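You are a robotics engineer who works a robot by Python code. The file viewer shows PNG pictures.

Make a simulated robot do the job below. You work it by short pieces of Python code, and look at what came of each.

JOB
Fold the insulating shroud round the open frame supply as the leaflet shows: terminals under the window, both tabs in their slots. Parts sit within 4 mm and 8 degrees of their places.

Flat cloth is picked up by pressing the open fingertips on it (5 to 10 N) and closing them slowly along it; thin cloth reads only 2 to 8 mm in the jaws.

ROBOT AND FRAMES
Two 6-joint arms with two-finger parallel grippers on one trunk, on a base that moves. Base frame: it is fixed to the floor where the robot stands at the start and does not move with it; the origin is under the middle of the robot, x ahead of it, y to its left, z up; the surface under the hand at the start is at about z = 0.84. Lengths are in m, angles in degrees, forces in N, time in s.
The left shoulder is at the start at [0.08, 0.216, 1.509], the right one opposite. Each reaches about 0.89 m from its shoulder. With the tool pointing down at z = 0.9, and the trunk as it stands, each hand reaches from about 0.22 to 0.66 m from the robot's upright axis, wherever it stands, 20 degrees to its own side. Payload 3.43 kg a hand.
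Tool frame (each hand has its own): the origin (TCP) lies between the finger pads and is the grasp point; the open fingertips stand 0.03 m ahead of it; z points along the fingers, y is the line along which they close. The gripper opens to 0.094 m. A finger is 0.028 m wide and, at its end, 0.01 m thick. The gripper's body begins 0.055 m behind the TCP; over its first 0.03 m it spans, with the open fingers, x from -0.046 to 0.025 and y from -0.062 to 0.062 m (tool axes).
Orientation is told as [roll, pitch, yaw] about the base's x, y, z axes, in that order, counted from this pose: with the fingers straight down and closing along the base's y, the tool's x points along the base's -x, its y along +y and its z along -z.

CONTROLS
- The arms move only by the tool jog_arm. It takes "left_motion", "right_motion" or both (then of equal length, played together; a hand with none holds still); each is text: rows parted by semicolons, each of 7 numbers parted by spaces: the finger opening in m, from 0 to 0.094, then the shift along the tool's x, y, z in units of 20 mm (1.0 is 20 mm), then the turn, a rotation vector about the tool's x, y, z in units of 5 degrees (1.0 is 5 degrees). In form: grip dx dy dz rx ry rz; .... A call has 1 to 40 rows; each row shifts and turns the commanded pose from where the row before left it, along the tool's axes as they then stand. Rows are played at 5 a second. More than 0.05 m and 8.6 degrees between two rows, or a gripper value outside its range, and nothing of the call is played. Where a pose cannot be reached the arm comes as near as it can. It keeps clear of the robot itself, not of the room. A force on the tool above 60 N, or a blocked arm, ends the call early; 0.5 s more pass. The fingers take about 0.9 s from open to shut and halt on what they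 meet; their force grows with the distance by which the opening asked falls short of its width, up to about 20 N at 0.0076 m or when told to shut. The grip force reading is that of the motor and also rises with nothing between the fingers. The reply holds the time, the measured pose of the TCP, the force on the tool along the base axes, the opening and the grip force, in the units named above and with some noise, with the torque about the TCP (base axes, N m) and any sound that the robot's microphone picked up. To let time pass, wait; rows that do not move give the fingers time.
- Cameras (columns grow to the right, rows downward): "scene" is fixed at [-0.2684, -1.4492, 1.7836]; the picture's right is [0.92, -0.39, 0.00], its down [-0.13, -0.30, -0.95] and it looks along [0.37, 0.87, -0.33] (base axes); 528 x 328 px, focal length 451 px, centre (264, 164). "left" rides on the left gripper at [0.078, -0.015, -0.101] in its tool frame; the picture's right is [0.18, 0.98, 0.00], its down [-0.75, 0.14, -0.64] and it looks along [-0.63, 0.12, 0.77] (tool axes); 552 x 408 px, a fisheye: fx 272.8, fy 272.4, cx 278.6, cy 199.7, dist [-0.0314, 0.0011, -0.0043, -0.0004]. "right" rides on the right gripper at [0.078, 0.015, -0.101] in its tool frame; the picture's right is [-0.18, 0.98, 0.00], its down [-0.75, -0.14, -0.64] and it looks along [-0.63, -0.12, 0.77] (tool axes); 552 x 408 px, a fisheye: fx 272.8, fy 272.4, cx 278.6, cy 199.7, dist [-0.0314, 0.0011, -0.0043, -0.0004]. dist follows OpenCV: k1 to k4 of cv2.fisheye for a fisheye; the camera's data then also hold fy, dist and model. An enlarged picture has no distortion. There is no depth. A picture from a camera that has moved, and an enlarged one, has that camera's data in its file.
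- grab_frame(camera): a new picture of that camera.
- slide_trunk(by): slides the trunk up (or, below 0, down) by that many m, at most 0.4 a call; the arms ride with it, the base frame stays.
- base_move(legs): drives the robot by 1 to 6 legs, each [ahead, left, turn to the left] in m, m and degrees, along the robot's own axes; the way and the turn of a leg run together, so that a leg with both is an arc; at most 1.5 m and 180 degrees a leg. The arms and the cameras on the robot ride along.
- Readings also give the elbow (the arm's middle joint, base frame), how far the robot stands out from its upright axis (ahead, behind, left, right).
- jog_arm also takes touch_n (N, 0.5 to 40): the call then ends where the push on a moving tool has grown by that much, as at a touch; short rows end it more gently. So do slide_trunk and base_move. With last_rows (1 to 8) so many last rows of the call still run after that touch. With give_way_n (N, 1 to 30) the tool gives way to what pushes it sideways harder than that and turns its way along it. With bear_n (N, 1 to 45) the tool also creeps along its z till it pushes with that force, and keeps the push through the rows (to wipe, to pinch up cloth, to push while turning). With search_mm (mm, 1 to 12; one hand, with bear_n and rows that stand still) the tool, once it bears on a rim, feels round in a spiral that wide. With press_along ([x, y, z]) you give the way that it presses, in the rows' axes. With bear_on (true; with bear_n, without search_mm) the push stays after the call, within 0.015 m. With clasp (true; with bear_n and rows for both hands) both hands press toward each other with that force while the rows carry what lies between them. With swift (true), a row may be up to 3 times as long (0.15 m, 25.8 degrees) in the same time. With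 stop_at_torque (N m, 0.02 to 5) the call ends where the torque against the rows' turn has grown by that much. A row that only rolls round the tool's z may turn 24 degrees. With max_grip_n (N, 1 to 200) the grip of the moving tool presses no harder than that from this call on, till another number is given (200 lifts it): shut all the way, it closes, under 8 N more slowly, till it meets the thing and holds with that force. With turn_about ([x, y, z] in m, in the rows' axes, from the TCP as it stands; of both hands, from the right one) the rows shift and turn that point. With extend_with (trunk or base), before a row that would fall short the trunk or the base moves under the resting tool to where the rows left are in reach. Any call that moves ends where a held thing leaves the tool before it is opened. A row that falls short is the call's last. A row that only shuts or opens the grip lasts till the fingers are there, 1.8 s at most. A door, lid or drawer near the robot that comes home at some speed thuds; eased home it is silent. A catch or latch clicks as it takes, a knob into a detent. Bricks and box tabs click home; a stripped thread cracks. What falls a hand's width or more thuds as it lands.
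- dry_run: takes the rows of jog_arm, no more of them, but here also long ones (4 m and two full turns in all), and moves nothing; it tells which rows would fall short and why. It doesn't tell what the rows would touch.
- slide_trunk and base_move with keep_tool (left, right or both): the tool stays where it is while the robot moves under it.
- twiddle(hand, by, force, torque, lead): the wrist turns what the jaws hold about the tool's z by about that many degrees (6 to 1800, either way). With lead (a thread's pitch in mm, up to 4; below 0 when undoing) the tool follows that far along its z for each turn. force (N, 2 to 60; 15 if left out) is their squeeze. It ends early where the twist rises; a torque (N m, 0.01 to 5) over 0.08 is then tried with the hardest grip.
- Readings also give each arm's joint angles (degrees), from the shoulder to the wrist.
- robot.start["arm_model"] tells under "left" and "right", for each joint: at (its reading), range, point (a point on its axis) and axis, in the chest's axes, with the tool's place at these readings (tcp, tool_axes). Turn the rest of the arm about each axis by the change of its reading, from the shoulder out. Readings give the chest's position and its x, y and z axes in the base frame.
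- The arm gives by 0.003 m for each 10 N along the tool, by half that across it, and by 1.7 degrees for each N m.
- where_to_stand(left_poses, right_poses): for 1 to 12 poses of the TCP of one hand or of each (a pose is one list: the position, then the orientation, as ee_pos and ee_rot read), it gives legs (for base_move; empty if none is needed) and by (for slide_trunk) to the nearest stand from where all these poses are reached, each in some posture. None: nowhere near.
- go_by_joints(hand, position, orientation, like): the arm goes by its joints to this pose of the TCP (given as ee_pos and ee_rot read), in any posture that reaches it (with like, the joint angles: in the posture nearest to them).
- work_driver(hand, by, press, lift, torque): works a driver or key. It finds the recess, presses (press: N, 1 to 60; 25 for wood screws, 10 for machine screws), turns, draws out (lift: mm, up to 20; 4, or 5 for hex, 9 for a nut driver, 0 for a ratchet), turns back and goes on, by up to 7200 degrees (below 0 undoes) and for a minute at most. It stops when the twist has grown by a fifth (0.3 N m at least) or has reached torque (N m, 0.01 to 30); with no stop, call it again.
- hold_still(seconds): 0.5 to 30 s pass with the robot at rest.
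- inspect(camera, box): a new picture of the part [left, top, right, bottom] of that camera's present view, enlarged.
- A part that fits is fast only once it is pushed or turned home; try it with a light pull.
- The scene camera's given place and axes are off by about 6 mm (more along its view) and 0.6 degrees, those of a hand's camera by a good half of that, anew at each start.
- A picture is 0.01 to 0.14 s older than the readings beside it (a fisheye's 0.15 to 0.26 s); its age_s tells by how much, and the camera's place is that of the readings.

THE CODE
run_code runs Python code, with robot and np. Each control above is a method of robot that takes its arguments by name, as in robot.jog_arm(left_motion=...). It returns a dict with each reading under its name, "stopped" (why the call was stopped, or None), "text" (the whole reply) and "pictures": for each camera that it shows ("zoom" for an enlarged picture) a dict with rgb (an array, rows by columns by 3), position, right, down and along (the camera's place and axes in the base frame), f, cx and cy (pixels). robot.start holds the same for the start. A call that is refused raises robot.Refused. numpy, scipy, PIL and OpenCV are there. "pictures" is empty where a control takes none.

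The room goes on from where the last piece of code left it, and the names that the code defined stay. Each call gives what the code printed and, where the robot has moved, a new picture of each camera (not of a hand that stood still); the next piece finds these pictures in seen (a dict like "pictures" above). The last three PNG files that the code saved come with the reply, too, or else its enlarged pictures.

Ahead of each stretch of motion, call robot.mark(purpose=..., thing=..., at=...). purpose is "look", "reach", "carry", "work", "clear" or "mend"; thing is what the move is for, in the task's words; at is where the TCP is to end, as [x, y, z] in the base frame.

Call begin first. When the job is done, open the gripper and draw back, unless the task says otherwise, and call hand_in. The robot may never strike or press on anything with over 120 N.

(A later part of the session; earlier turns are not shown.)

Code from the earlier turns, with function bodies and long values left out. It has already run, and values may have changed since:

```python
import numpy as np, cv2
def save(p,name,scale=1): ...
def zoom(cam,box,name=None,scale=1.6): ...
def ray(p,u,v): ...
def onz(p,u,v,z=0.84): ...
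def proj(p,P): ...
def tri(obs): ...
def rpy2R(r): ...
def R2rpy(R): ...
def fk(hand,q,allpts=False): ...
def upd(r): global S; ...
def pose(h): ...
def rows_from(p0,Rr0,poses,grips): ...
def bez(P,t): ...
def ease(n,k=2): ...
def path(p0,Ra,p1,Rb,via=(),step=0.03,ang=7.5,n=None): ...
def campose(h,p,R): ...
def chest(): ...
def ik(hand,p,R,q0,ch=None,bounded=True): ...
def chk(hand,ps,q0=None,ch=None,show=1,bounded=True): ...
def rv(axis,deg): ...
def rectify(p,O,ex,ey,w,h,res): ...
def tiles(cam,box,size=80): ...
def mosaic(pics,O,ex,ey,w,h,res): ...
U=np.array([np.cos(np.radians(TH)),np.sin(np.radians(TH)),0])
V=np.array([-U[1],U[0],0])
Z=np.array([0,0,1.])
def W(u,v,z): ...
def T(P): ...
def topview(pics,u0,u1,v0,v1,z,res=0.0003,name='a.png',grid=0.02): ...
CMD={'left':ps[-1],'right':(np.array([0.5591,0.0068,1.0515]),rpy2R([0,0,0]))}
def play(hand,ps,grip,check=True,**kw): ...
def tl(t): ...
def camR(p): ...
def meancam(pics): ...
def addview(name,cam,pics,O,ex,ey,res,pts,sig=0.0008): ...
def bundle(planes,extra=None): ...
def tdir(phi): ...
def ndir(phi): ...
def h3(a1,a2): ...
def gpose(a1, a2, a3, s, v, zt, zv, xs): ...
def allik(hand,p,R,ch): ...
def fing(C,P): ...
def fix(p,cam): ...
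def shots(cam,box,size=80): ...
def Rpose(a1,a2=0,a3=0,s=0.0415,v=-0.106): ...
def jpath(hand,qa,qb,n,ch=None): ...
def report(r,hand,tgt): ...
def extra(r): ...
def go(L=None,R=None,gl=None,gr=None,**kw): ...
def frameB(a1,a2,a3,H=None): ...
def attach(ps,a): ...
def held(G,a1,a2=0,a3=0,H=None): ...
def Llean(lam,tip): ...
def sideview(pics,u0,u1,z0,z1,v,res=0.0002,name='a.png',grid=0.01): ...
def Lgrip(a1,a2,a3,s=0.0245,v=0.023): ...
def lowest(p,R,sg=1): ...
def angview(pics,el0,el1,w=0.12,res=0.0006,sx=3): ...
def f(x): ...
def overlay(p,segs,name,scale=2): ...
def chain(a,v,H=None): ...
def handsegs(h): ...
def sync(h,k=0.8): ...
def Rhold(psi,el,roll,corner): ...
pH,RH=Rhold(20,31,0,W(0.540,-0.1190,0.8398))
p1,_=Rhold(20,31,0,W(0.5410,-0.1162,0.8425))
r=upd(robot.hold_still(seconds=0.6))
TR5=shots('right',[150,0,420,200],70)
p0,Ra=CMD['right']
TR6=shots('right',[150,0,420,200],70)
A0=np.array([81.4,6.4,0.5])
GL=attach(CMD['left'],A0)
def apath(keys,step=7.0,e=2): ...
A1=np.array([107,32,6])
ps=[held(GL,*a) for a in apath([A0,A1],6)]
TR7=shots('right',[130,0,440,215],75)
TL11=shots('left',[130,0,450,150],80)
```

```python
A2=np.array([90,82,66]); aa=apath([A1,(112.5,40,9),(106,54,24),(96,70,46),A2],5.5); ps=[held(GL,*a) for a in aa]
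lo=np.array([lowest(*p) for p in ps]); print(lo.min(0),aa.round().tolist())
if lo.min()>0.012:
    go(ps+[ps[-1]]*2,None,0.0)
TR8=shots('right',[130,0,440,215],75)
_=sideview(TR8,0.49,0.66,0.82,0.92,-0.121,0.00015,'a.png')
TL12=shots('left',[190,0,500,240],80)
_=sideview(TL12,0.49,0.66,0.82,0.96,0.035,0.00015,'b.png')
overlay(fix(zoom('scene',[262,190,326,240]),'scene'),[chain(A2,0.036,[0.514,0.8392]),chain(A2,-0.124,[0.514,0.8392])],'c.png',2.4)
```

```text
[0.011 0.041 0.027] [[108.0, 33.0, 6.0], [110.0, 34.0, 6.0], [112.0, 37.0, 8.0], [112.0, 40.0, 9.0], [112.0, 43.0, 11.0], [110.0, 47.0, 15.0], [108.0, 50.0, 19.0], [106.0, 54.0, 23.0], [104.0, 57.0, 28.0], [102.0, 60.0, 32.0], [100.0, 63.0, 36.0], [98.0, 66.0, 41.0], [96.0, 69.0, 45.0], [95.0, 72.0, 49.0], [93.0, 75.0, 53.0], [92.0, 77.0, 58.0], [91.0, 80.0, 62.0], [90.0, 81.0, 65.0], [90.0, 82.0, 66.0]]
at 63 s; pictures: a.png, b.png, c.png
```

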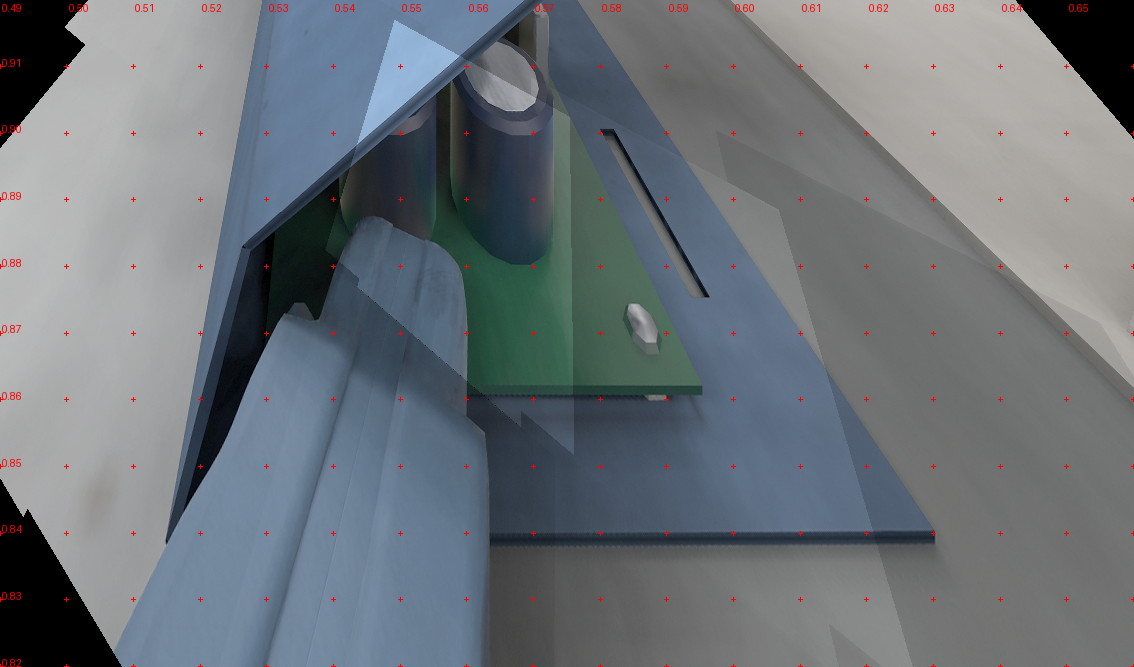

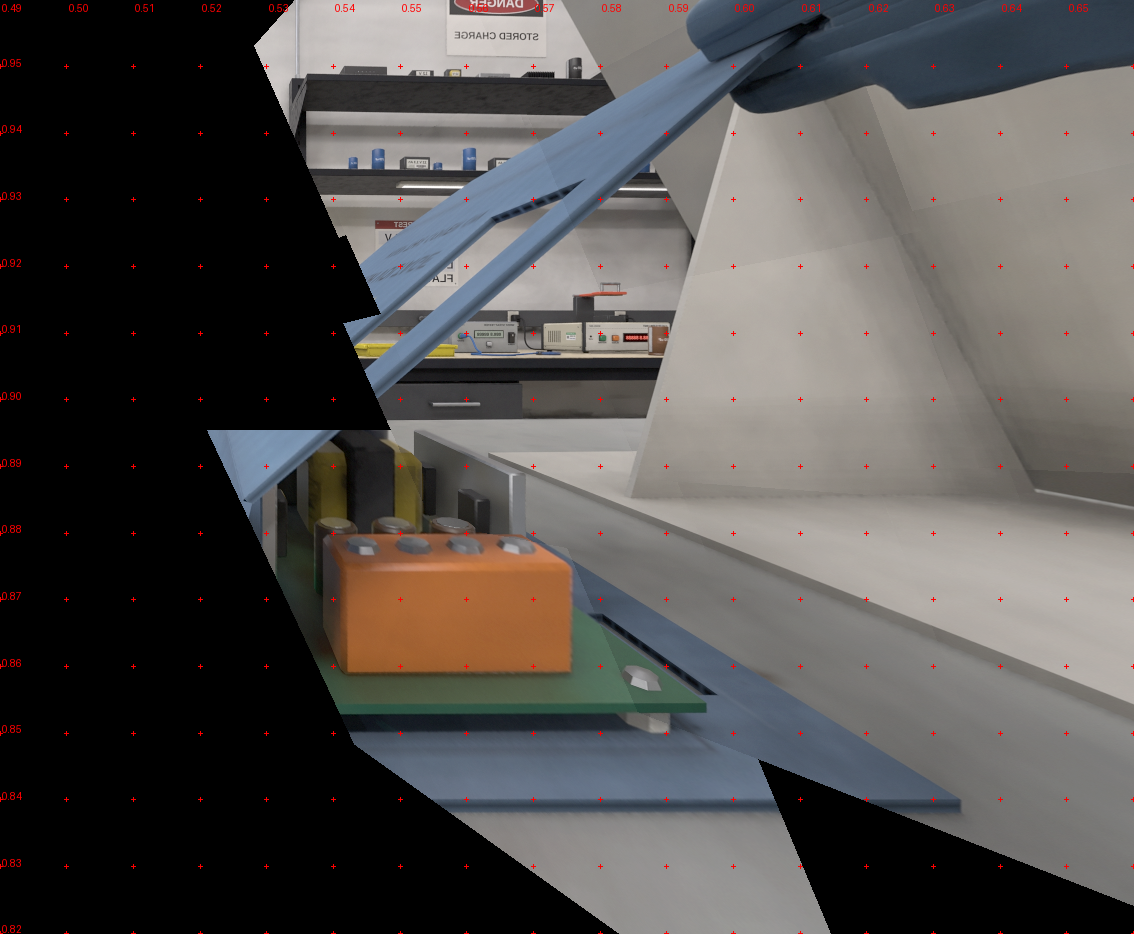

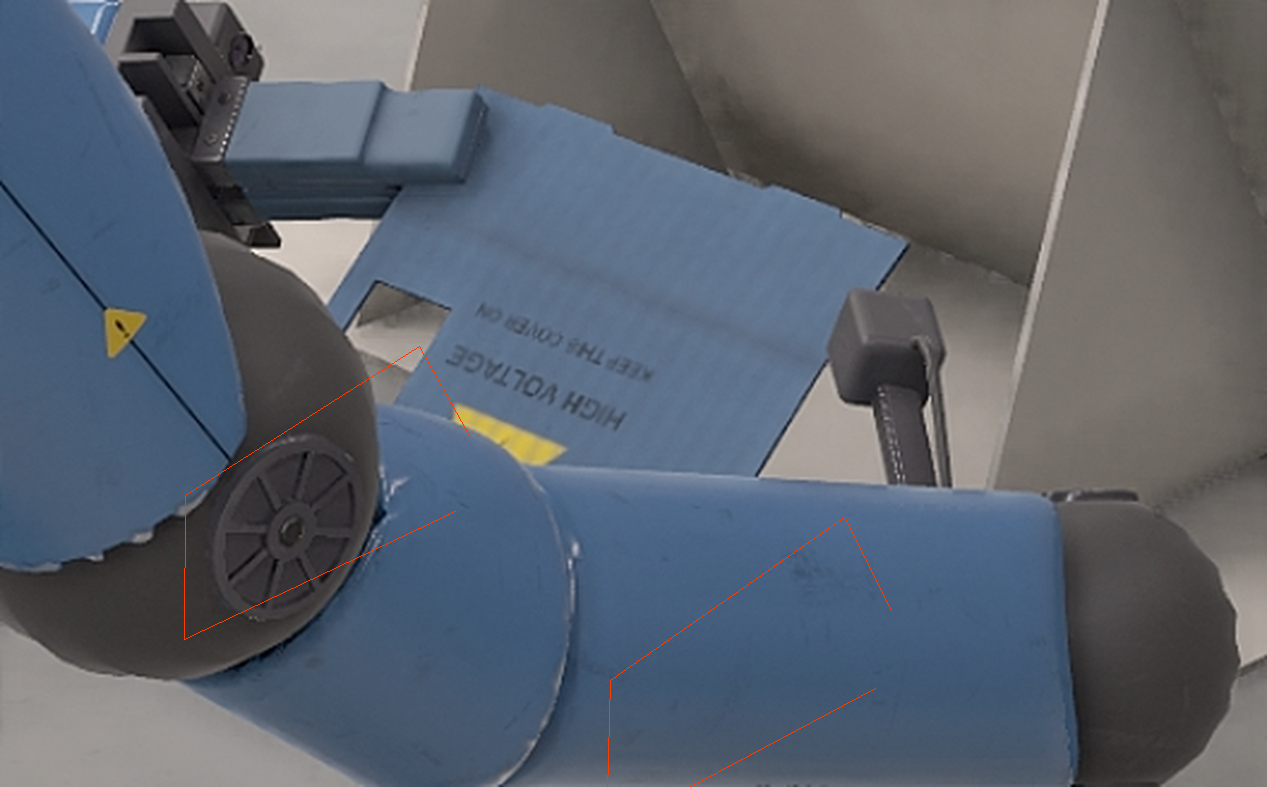

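```python
A2=np.array([90,80,73]); aa=apath([A1,(112.5,38,10),(106,51,26),(96,66,48),A2],5.5); ps=[held(GL,*a) for a in aa]
lo=np.array([lowest(*p) for p in ps]); print(lo.min(0),len(ps))
if lo.min()>0.015:
    go(ps+[ps[-1]]*2,None,0.0)
TR8=shots('right',[130,0,440,215],75)
_=sideview(TR8,0.49,0.66,0.82,0.92,-0.121,0.00015,'a.png')
TL12=shots('left',[190,0,500,240],80)
_=sideview(TL12,0.49,0.66,0.82,0.96,0.037,0.00015,'b.png')
overlay(fix(zoom('scene',[262,190,326,240]),'scene'),[chain(A2,0.036,[0.514,0.8392]),chain(A2,-0.124,[0.514,0.8392])],'c.png',2.4)
```

```text
[0.017 0.041 0.03 ] 20
t 67.7 left uvz [0.616  0.0519 0.8909] err uvz mm [-3.   0.3 -1.7] deg [ 0.  -0.1  0.4] F [ 0.8 -0.1 -1. ] M [ 0.145 -0.093  0.09 ] w 0.001 20.1 q [ 33.  16.  60.  72. -85.  48.]
stopped None chest [-0.0002, -0.0008, 1.4098]
  > left_mean force: [1.09, -0.06, 0.0]
  > right_mean force: [0.42, -0.98, 5.15]
at 68 s; pictures: scene, left, a.png, b.png, c.png
```

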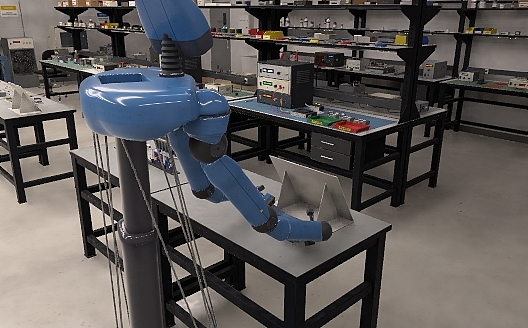

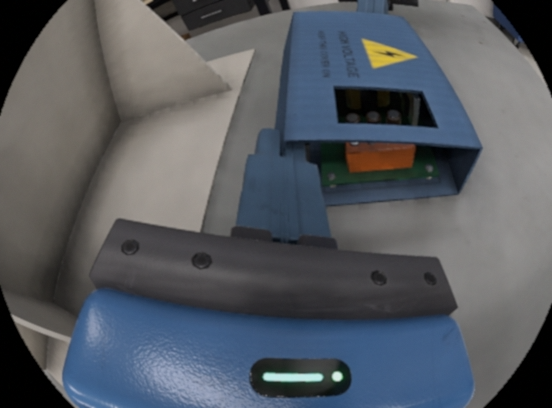

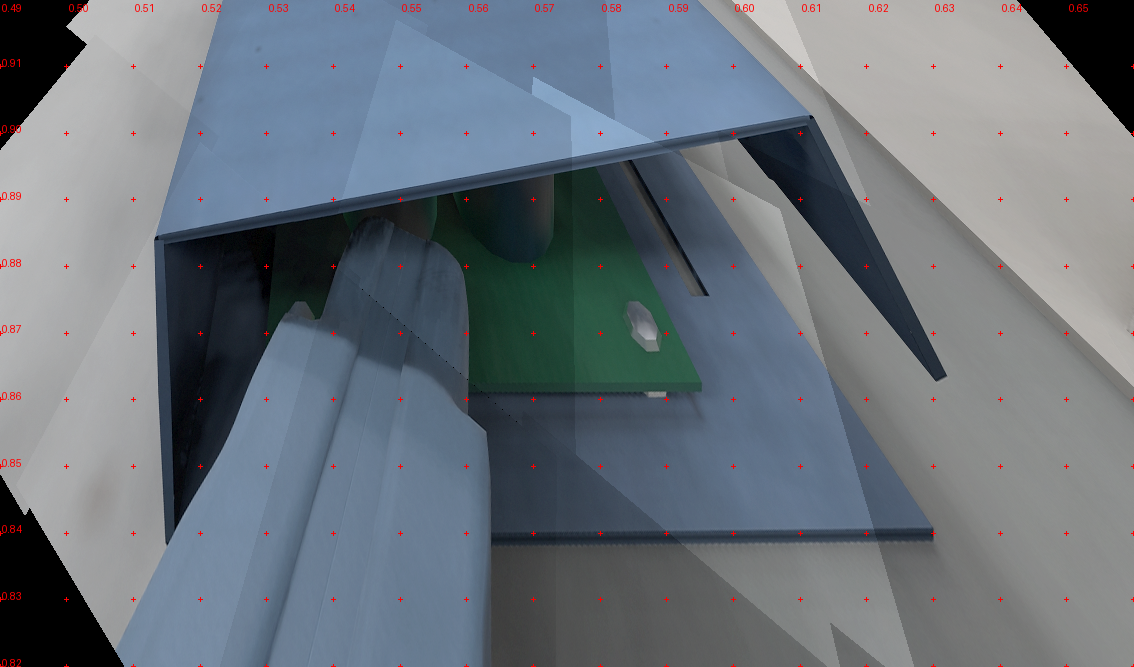

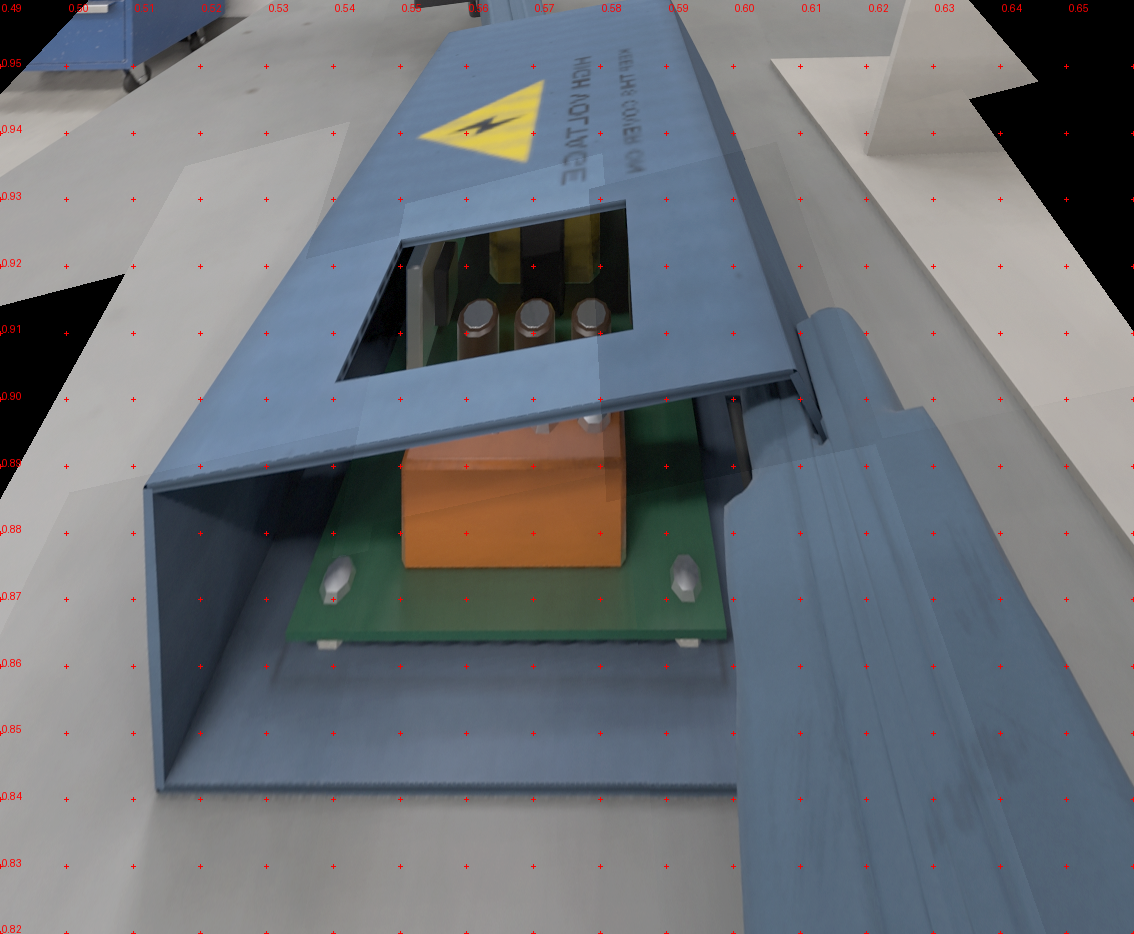

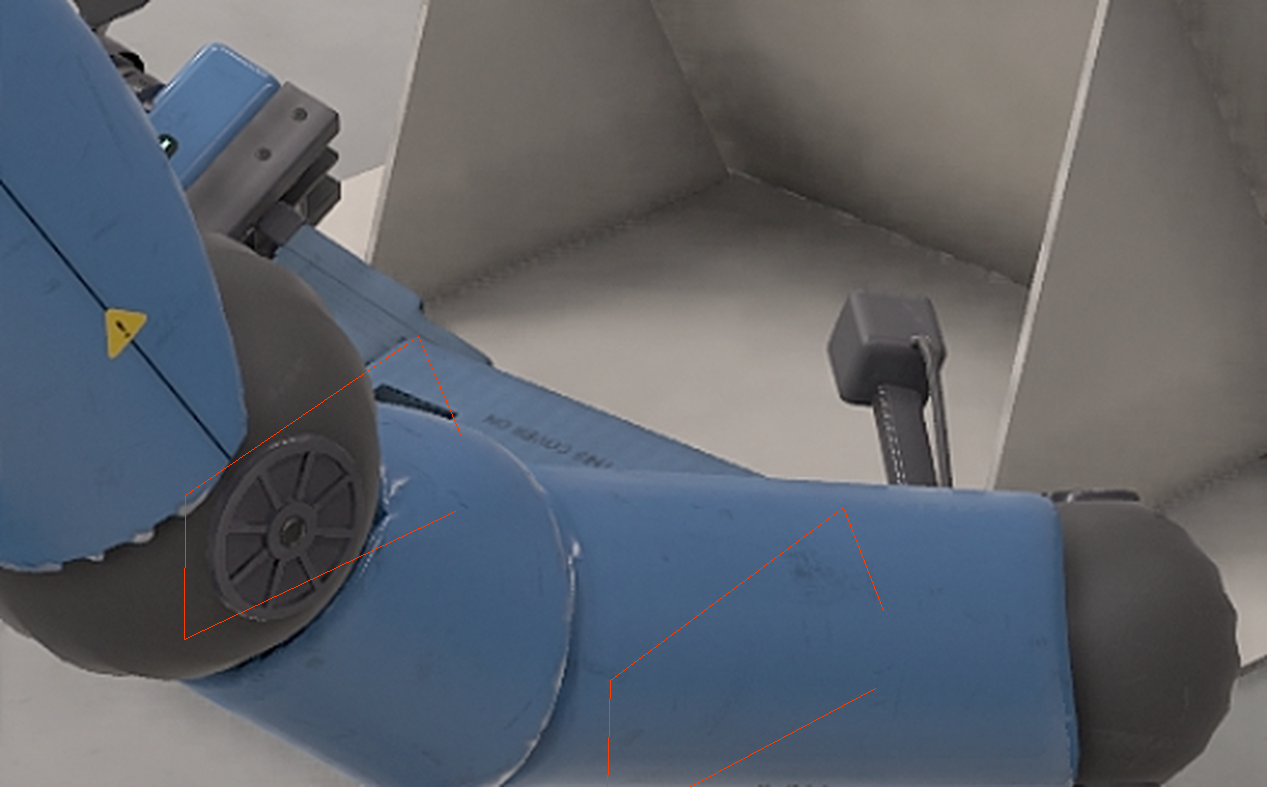

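```python
robot.mark(purpose='work',thing='insulating shroud: fold the front wall down, tabs into their slots',at=held(GL,91,89,90)[0].tolist())
A3=np.array([91,86.6,91.4]); aa=apath([A2,(90.7,85.5,80),A3],4); ps=[held(GL,*a) for a in aa]
print(np.array([lowest(*p) for p in ps]).min(0),len(ps))
go(ps+[ps[-1]]*2,None,0.0,touch_n=8)
def look_ends():
    global TRx,TLx
    TRx=shots('right',[180,40,440,215],65); TLx=shots('left',[220,20,500,240],70)
    sideview(TRx,0.50,0.64,0.83,0.91,-0.121,0.00012,'a.png'); sideview(TLx,0.50,0.64,0.83,0.95,0.037,0.00012,'b.png')
look_ends()
zoom('left',[235,35,305,135],'c.png',1.8)
```

```text
[0.013 0.171 0.067] 9
t 70.1 left uvz [0.6135 0.0512 0.8771] err uvz mm [-1.4 -0.4 -0.7] deg [-0.  -0.   0.4] F [ 0.4 -0.4  0.1] M [-0.012 -0.082  0.   ] w 0.001 20.3 q [ 32.  22.  49.  67. -91.  68.]
stopped None chest [-0.0002, -0.0007, 1.4098]
  > left_mean force: [0.95, 0.3, 0.25]
  > right_mean force: [0.22, -0.45, 5.52]
at 70 s; pictures: scene, left, a.png, b.png, c.png
```

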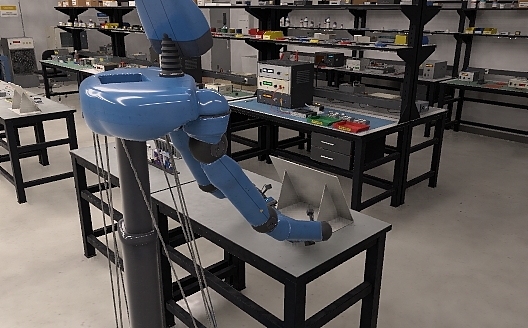

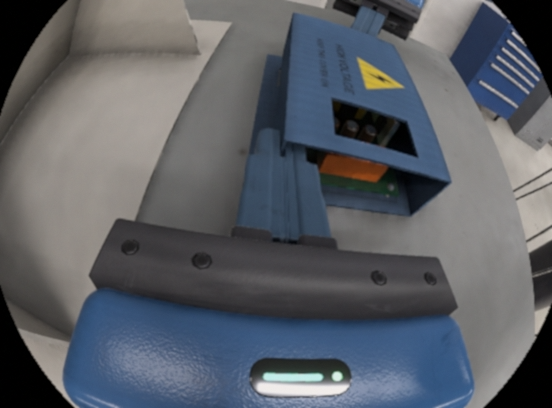

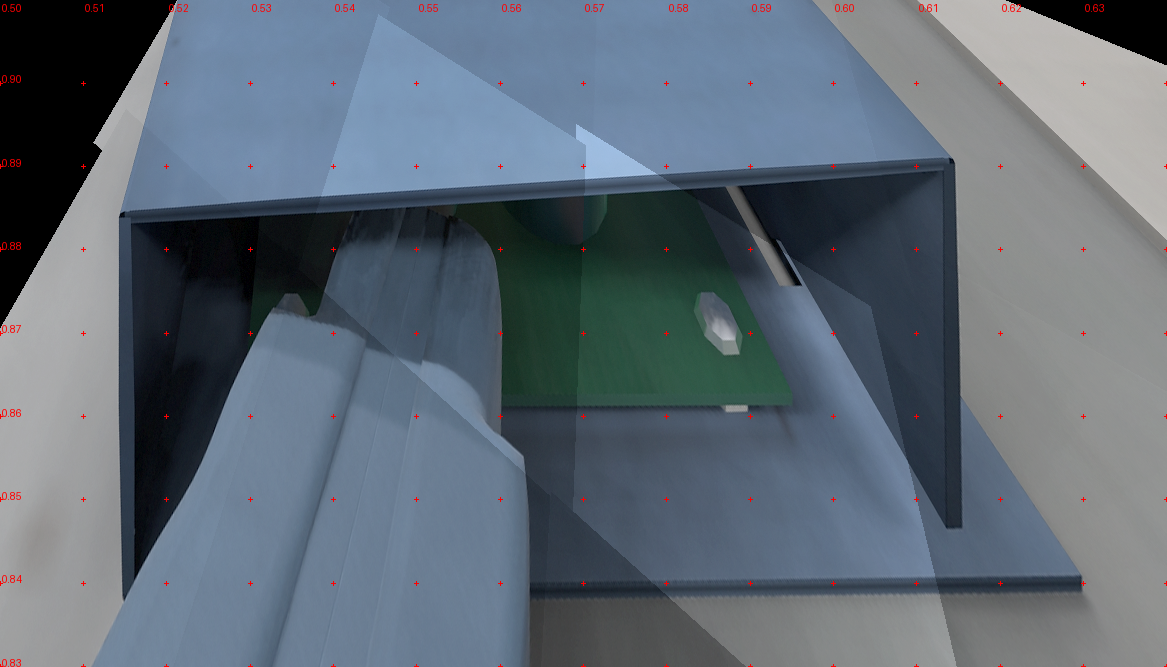

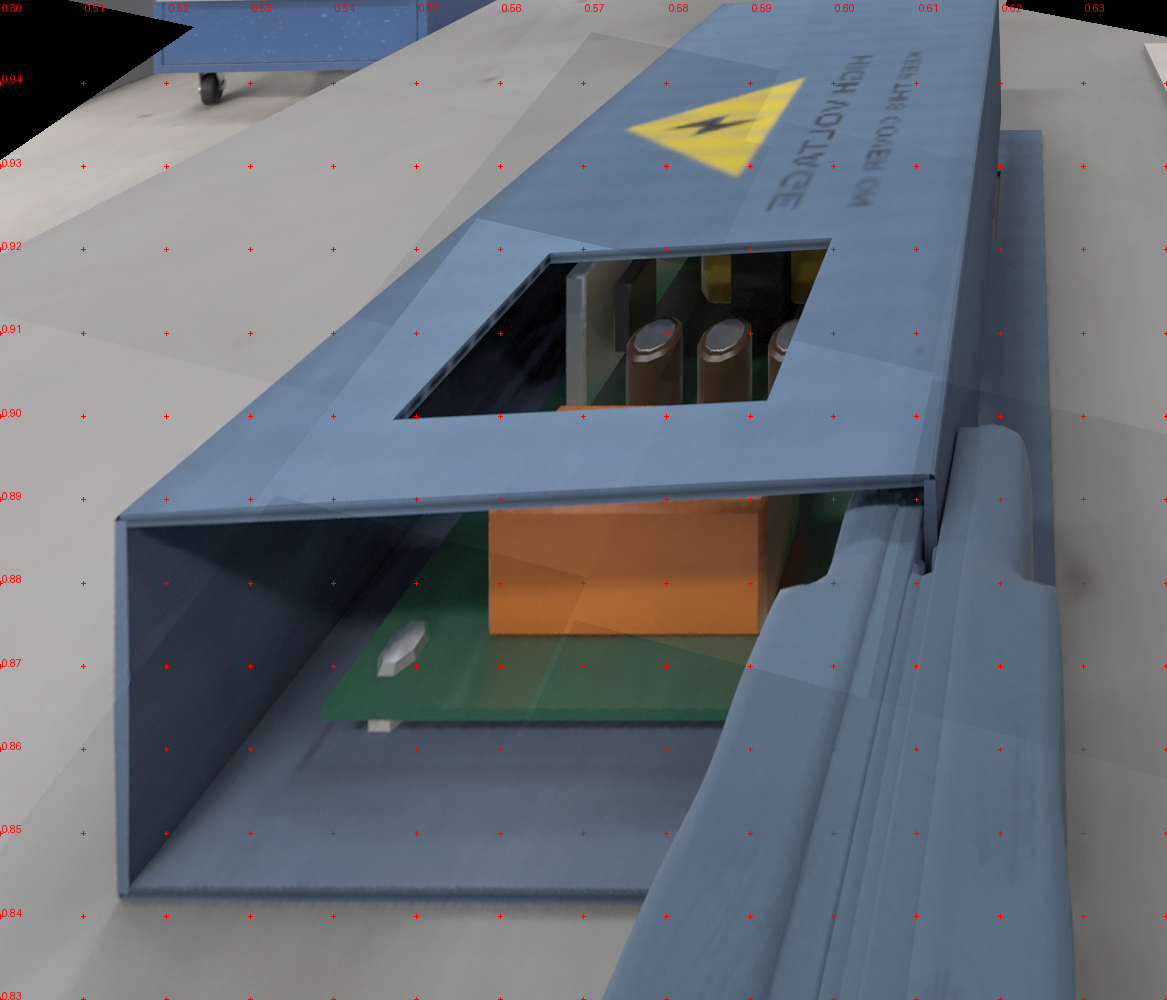

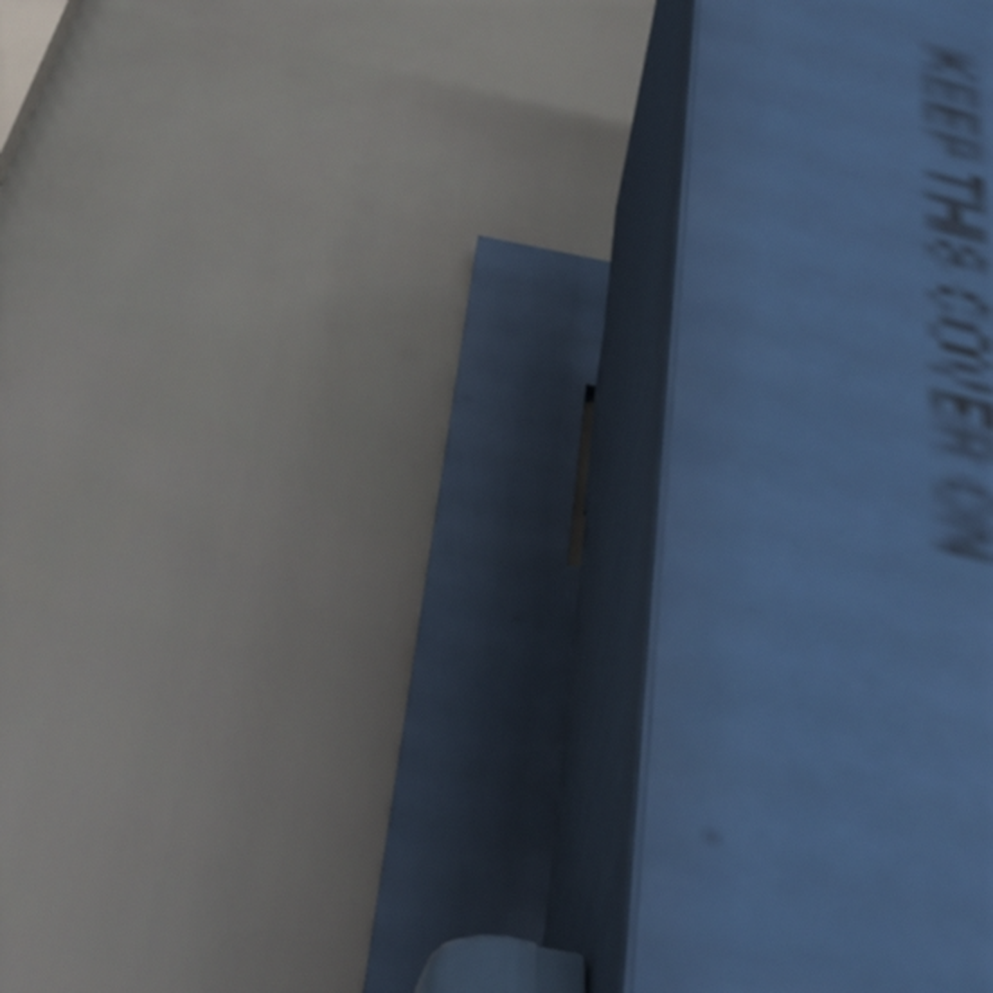

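```python
p0,Ra=CMD['left']; Rb=rv(V,0.7)@Ra
ps=[(p0-0.0002*U-d*Z,Rb) for d in (0.0015,0.003,0.0042,0.0052,0.006,0.0068,0.0074,0.0074,0.0074)]
r=go(ps,None,0.0,touch_n=6)
if r['stopped']: extra(upd(robot.hold_still(seconds=0.5)))
look_ends()
zoom('left',[235,35,305,135],'c.png',1.8)
```

```text
t 72.3 left uvz [0.6131 0.0523 0.8721] err uvz mm [-1.7  0.6  1.7] deg [-0.2  0.1  0.5] F [ 1.2 -0.3  1. ] M [-0.018  0.062  0.02 ] w 0.001 19.9 q [ 32.  23.  47.  67. -91.  68.]
stopped stopped in row 9 (left hand): the force on the tool changed by as much as was asked; the commanded pose now lies on the row's line, as far along as the tool got chest [-0.0, -0.0007, 1.4097]
  > left_mean force: [-1.0, -0.53, 8.31]
  > right_mean force: [0.55, -0.72, 4.14]
  > heard: click, click
  > stopped in row 9 (left hand): the force on the tool changed by as much as was asked; the commanded pose now lies on the row's line, as far along as the tool got
stopped None chest [0.0001, -0.0007, 1.4098]
  > left_mean force: [0.05, -0.17, 1.15]
  > right_mean force: [0.24, -0.44, 1.15]
at 73 s; pictures: scene, left, a.png, b.png, c.png
```

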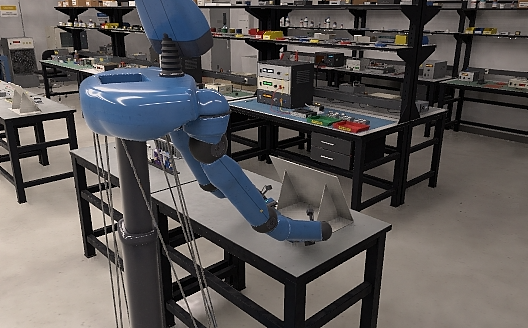

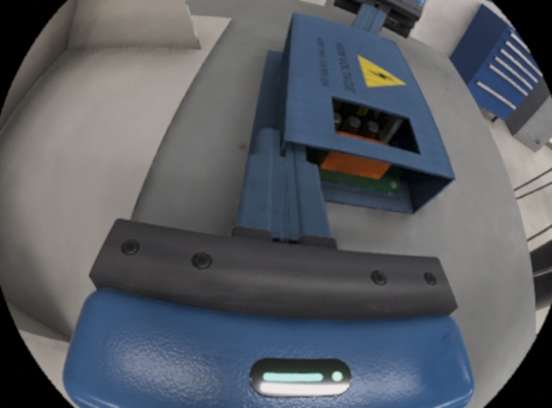

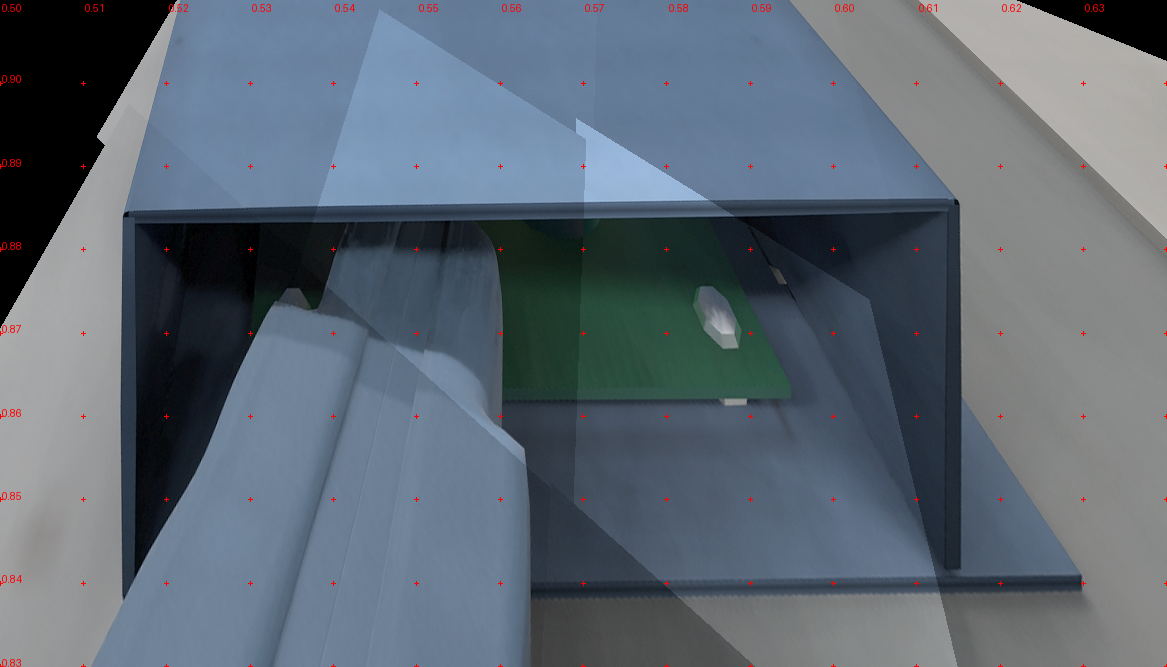

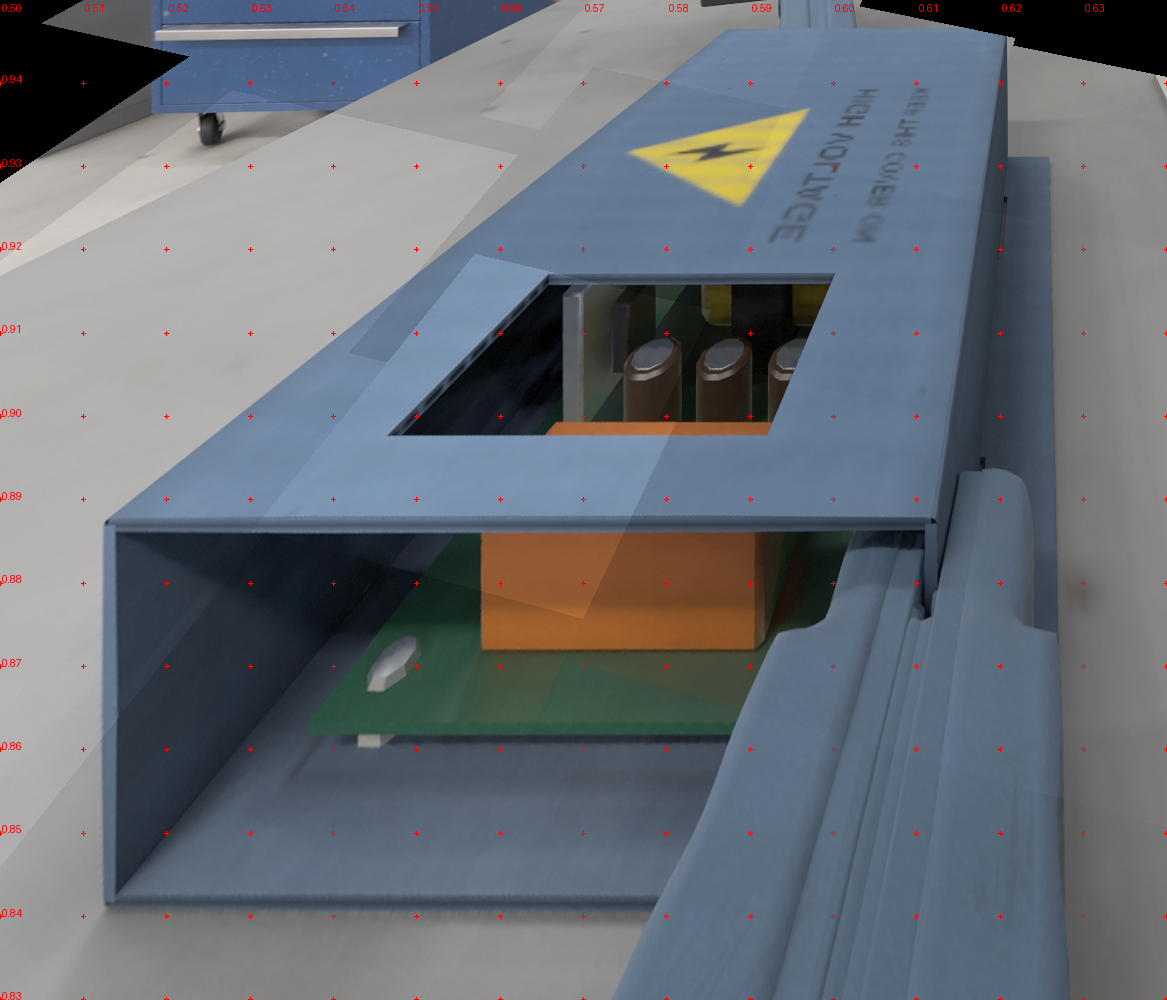

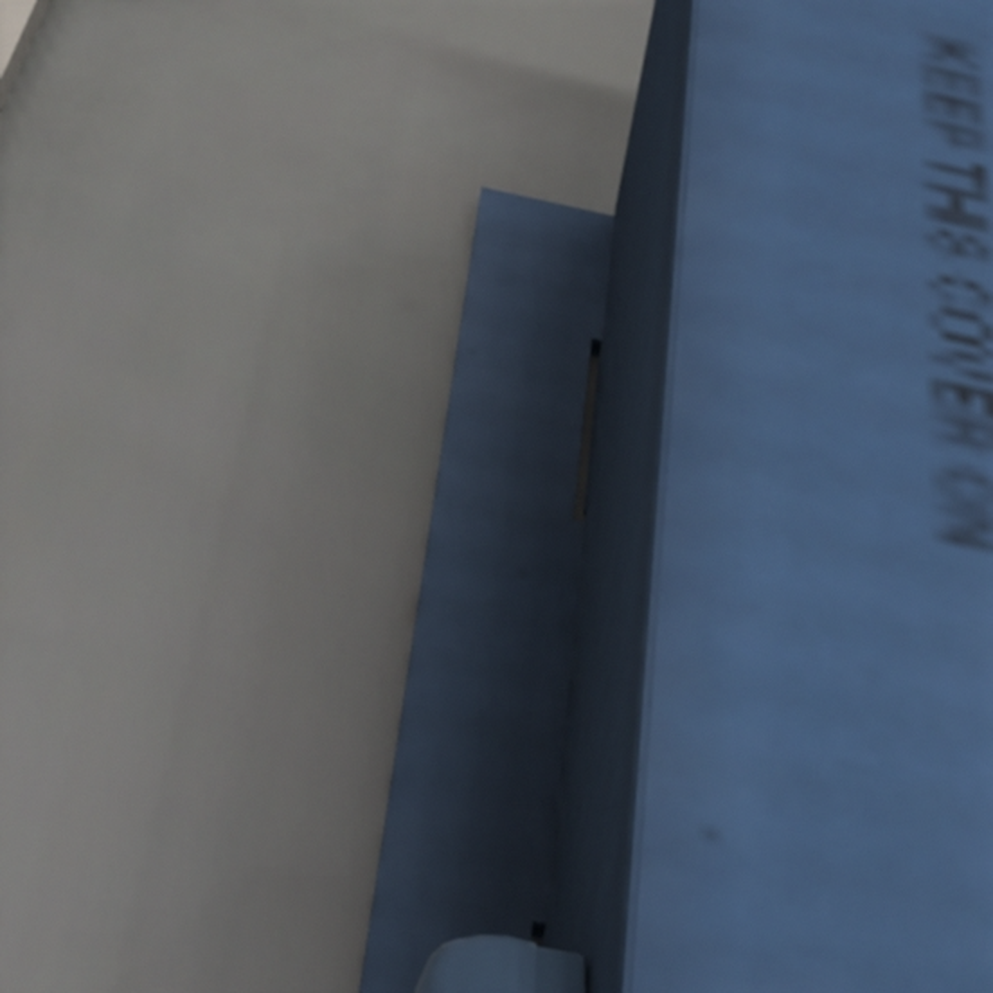

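```python
pS,RS=CMD['left']
robot.mark(purpose='work',thing='tabs: light pull to check that they hold',at=(pS+0.0025*Z).tolist())
r=go([(pS+d*Z,RS) for d in (0.0012,0.0025,0.0025,0.0025)],None,0.0,touch_n=5)
look_ends()
```

```text
t 73.8 left uvz [0.6126 0.052  0.8733] err uvz mm [-0.4 -0.3 -1.3] deg [ 0.3 -0.3 -0.1] F [-0.7  0.2 -0.1] M [ 0.056 -0.099  0.   ] w 0.001 20.3 q [ 32.  23.  48.  67. -91.  68.]
stopped None chest [0.0007, 0.0003, 1.4089]
  > left_mean force: [-0.35, -0.32, -0.44]
  > right_mean force: [0.03, -0.44, 1.37]
at 74 s; pictures: scene, a.png, b.png
```

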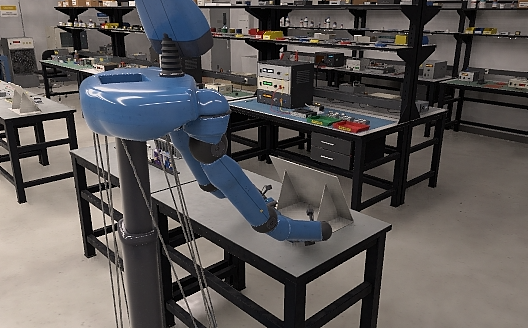

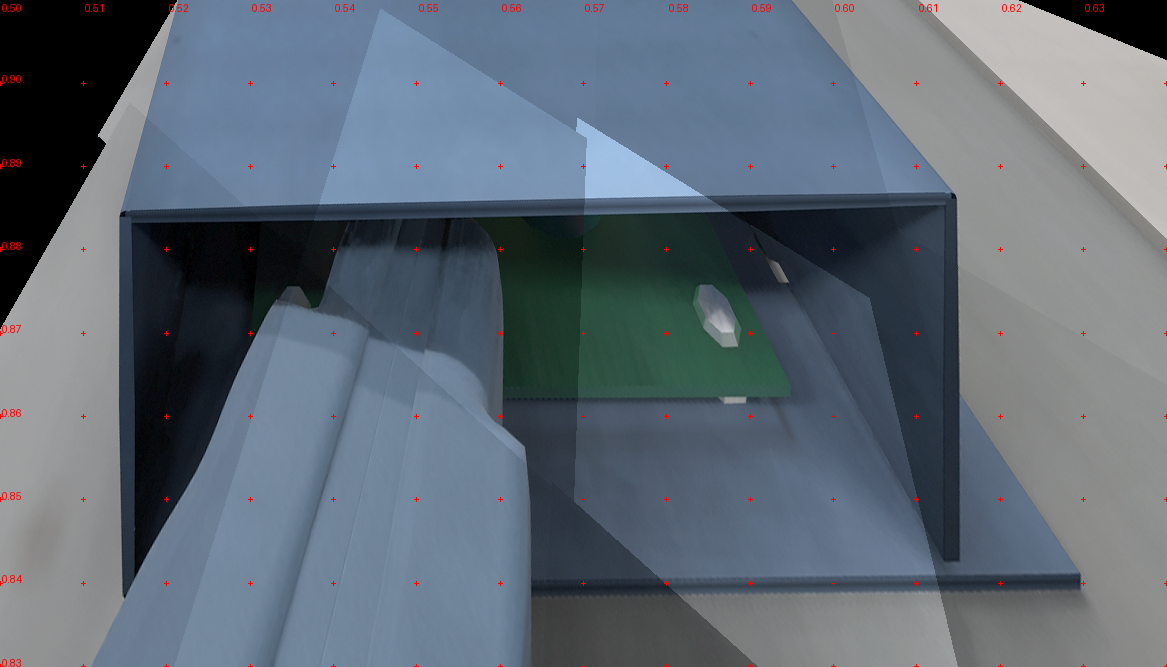

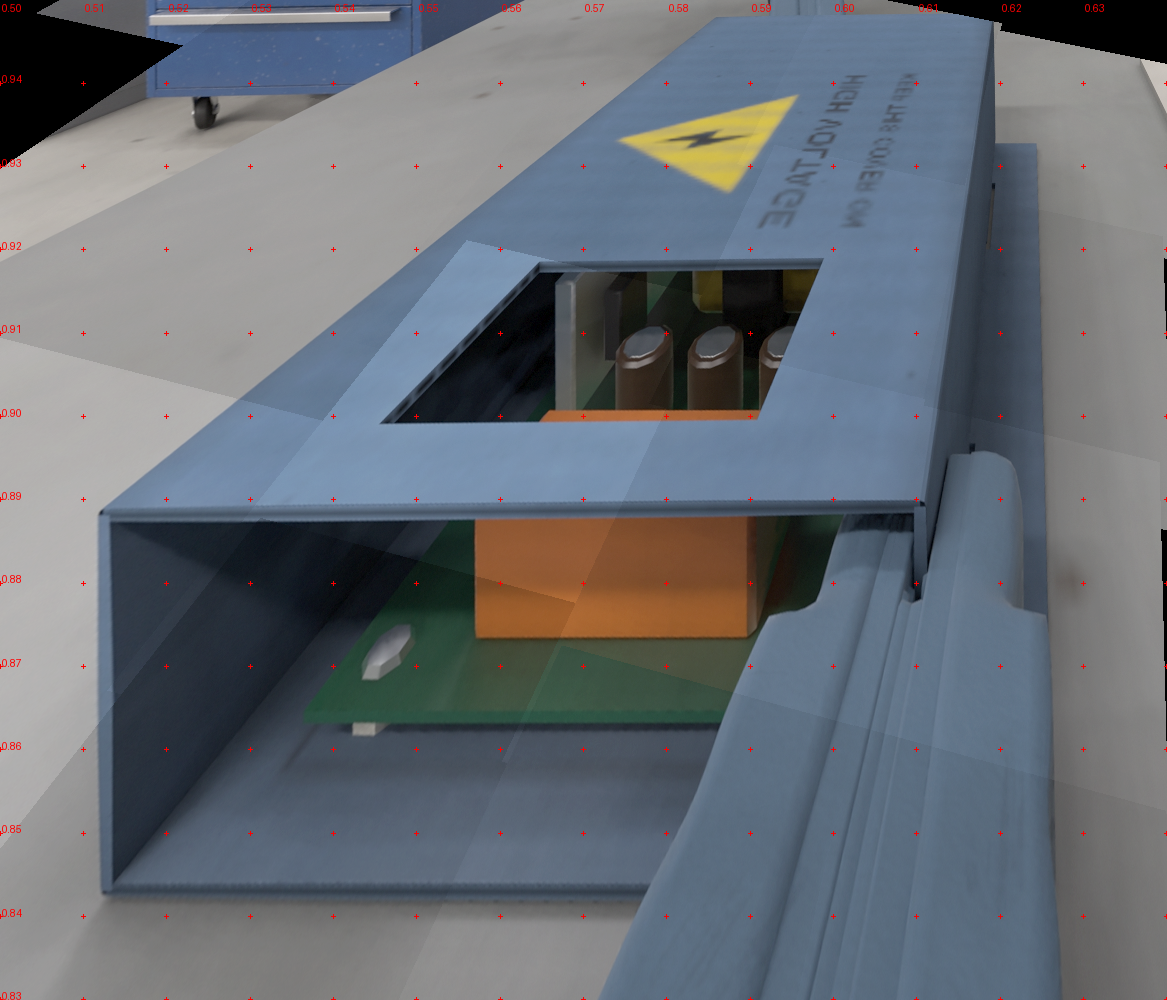

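```python
r=go([(pS+d*Z,RS) for d in (0.0035,0.0045,0.0045,0.0045,0.0045)],None,0.0,touch_n=4)
look_ends()
```

```text
t 75.8 left uvz [0.6136 0.0522 0.8774] err uvz mm [ 0.5 -0.1  0.8] deg [ 0.1 -0.3 -0.1] F [ 0.5 -0.4  0.1] M [-0.073 -0.045 -0.02 ] w 0.0012 20.1 q [ 32.  22.  49.  67. -91.  69.]
stopped None chest [0.0007, 0.0004, 1.4089]
  > left_mean force: [-0.24, -0.18, 0.1]
  > right_mean force: [0.15, 0.09, 1.82]
at 76 s; pictures: scene, left, a.png, b.png
```

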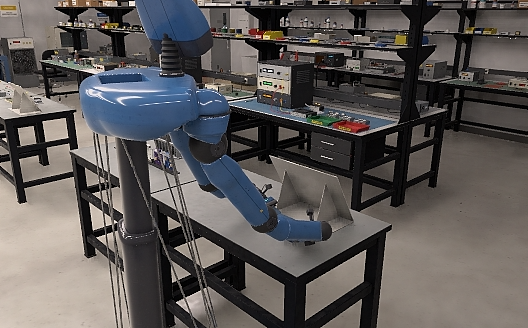

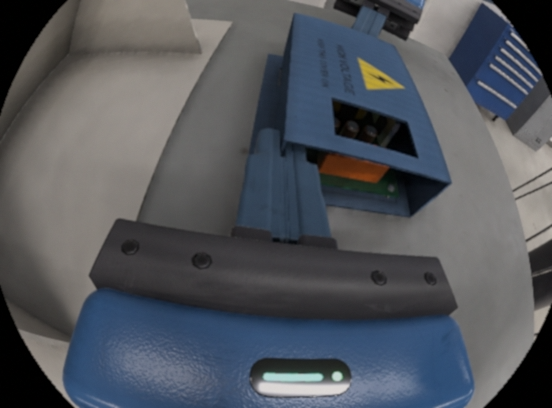

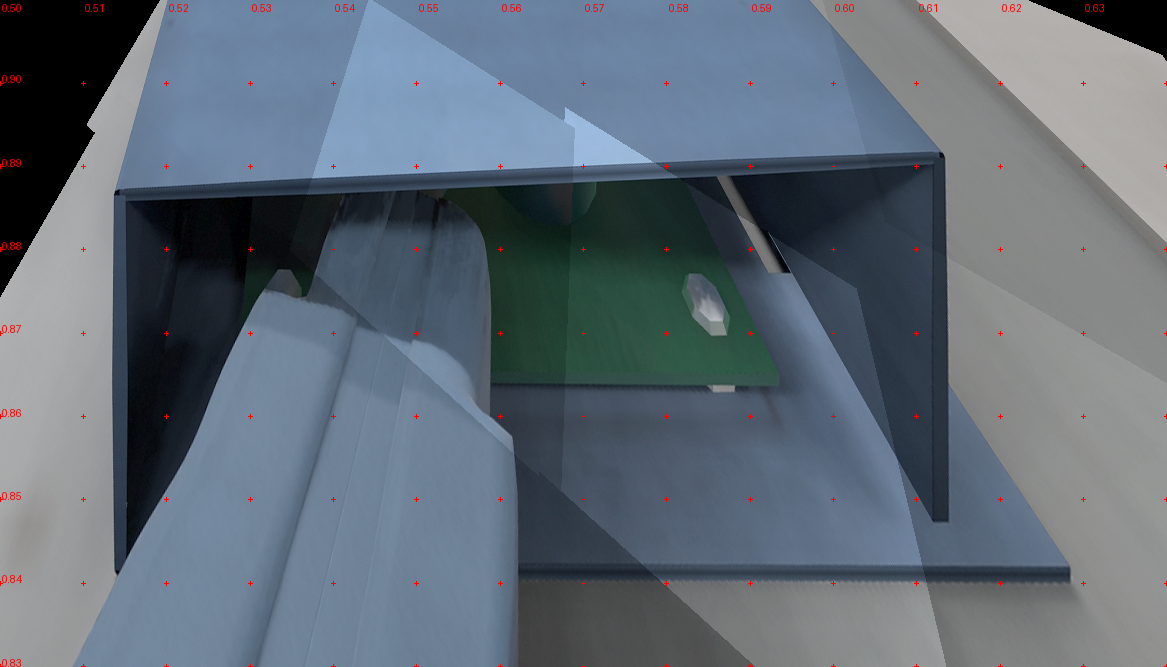

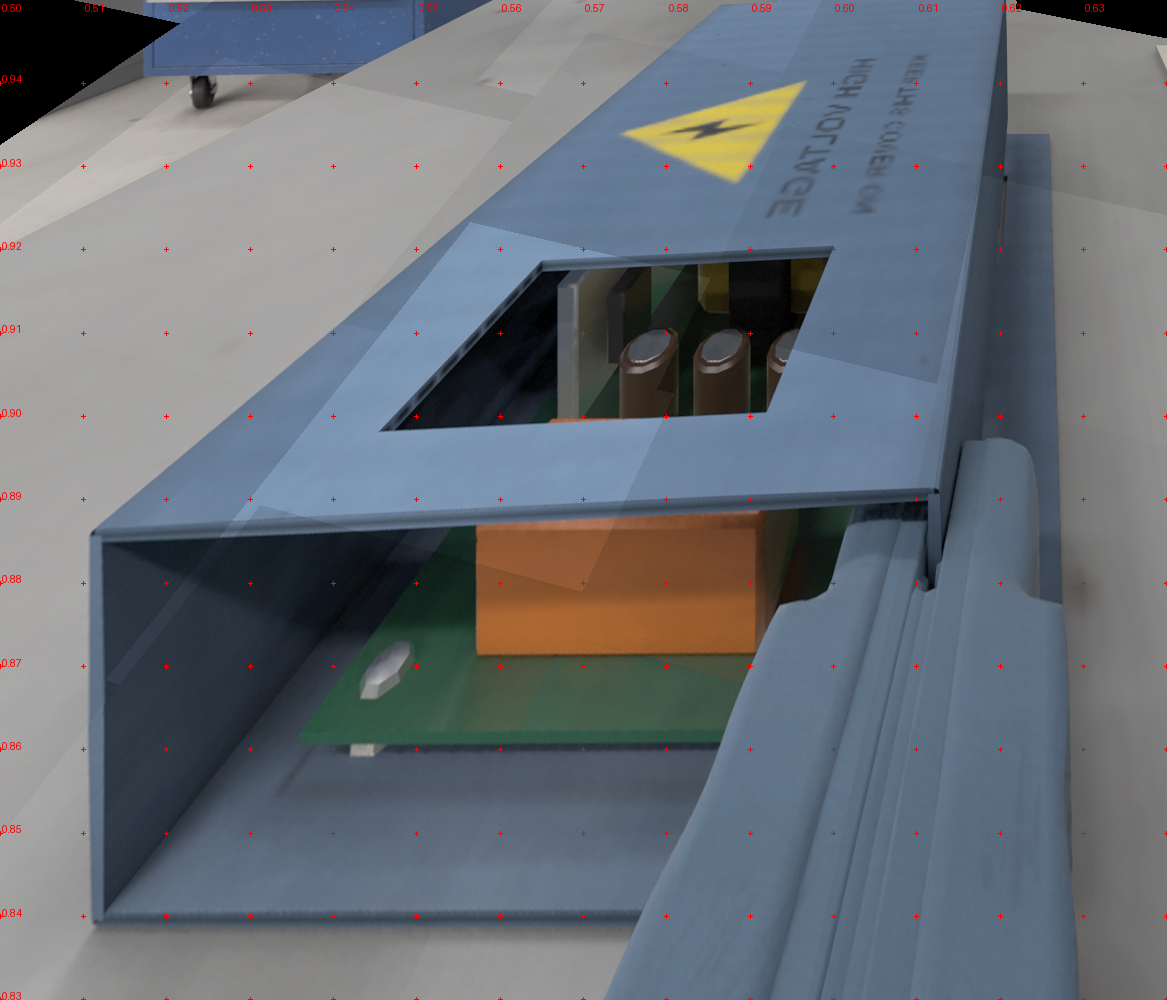

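```python
p0,Ra=CMD['left']
robot.mark(purpose='work',thing='tabs: press home in their slots',at=(p0-0.008*Z).tolist())
r=go([(p0-d*Z,Ra) for d in (0.0015,0.003,0.0042,0.0054,0.0064,0.0074,0.0082,0.0082,0.0082,0.0082)],None,0.0,touch_n=25)
look_ends()
zoom('right',[315,65,375,125],'c.png',1.6)
```

```text
t 77.9 left uvz [0.6152 0.053  0.8731] err uvz mm [2.1 0.7 4.7] deg [ 0.1 -0.1 -0.1] F [ 1.9 -1.7  8. ] M [0.024 0.109 0.01 ] w 0.0012 20.3 q [ 32.  24.  46.  67. -91.  67.]
stopped None chest [-0.0005, -0.0015, 1.4097]
  > left_mean force: [1.68, -1.07, 6.97]
  > right_mean force: [-0.09, 0.33, 1.09]
  > heard: click, click
at 78 s; pictures: scene, left, a.png, b.png, c.png
```

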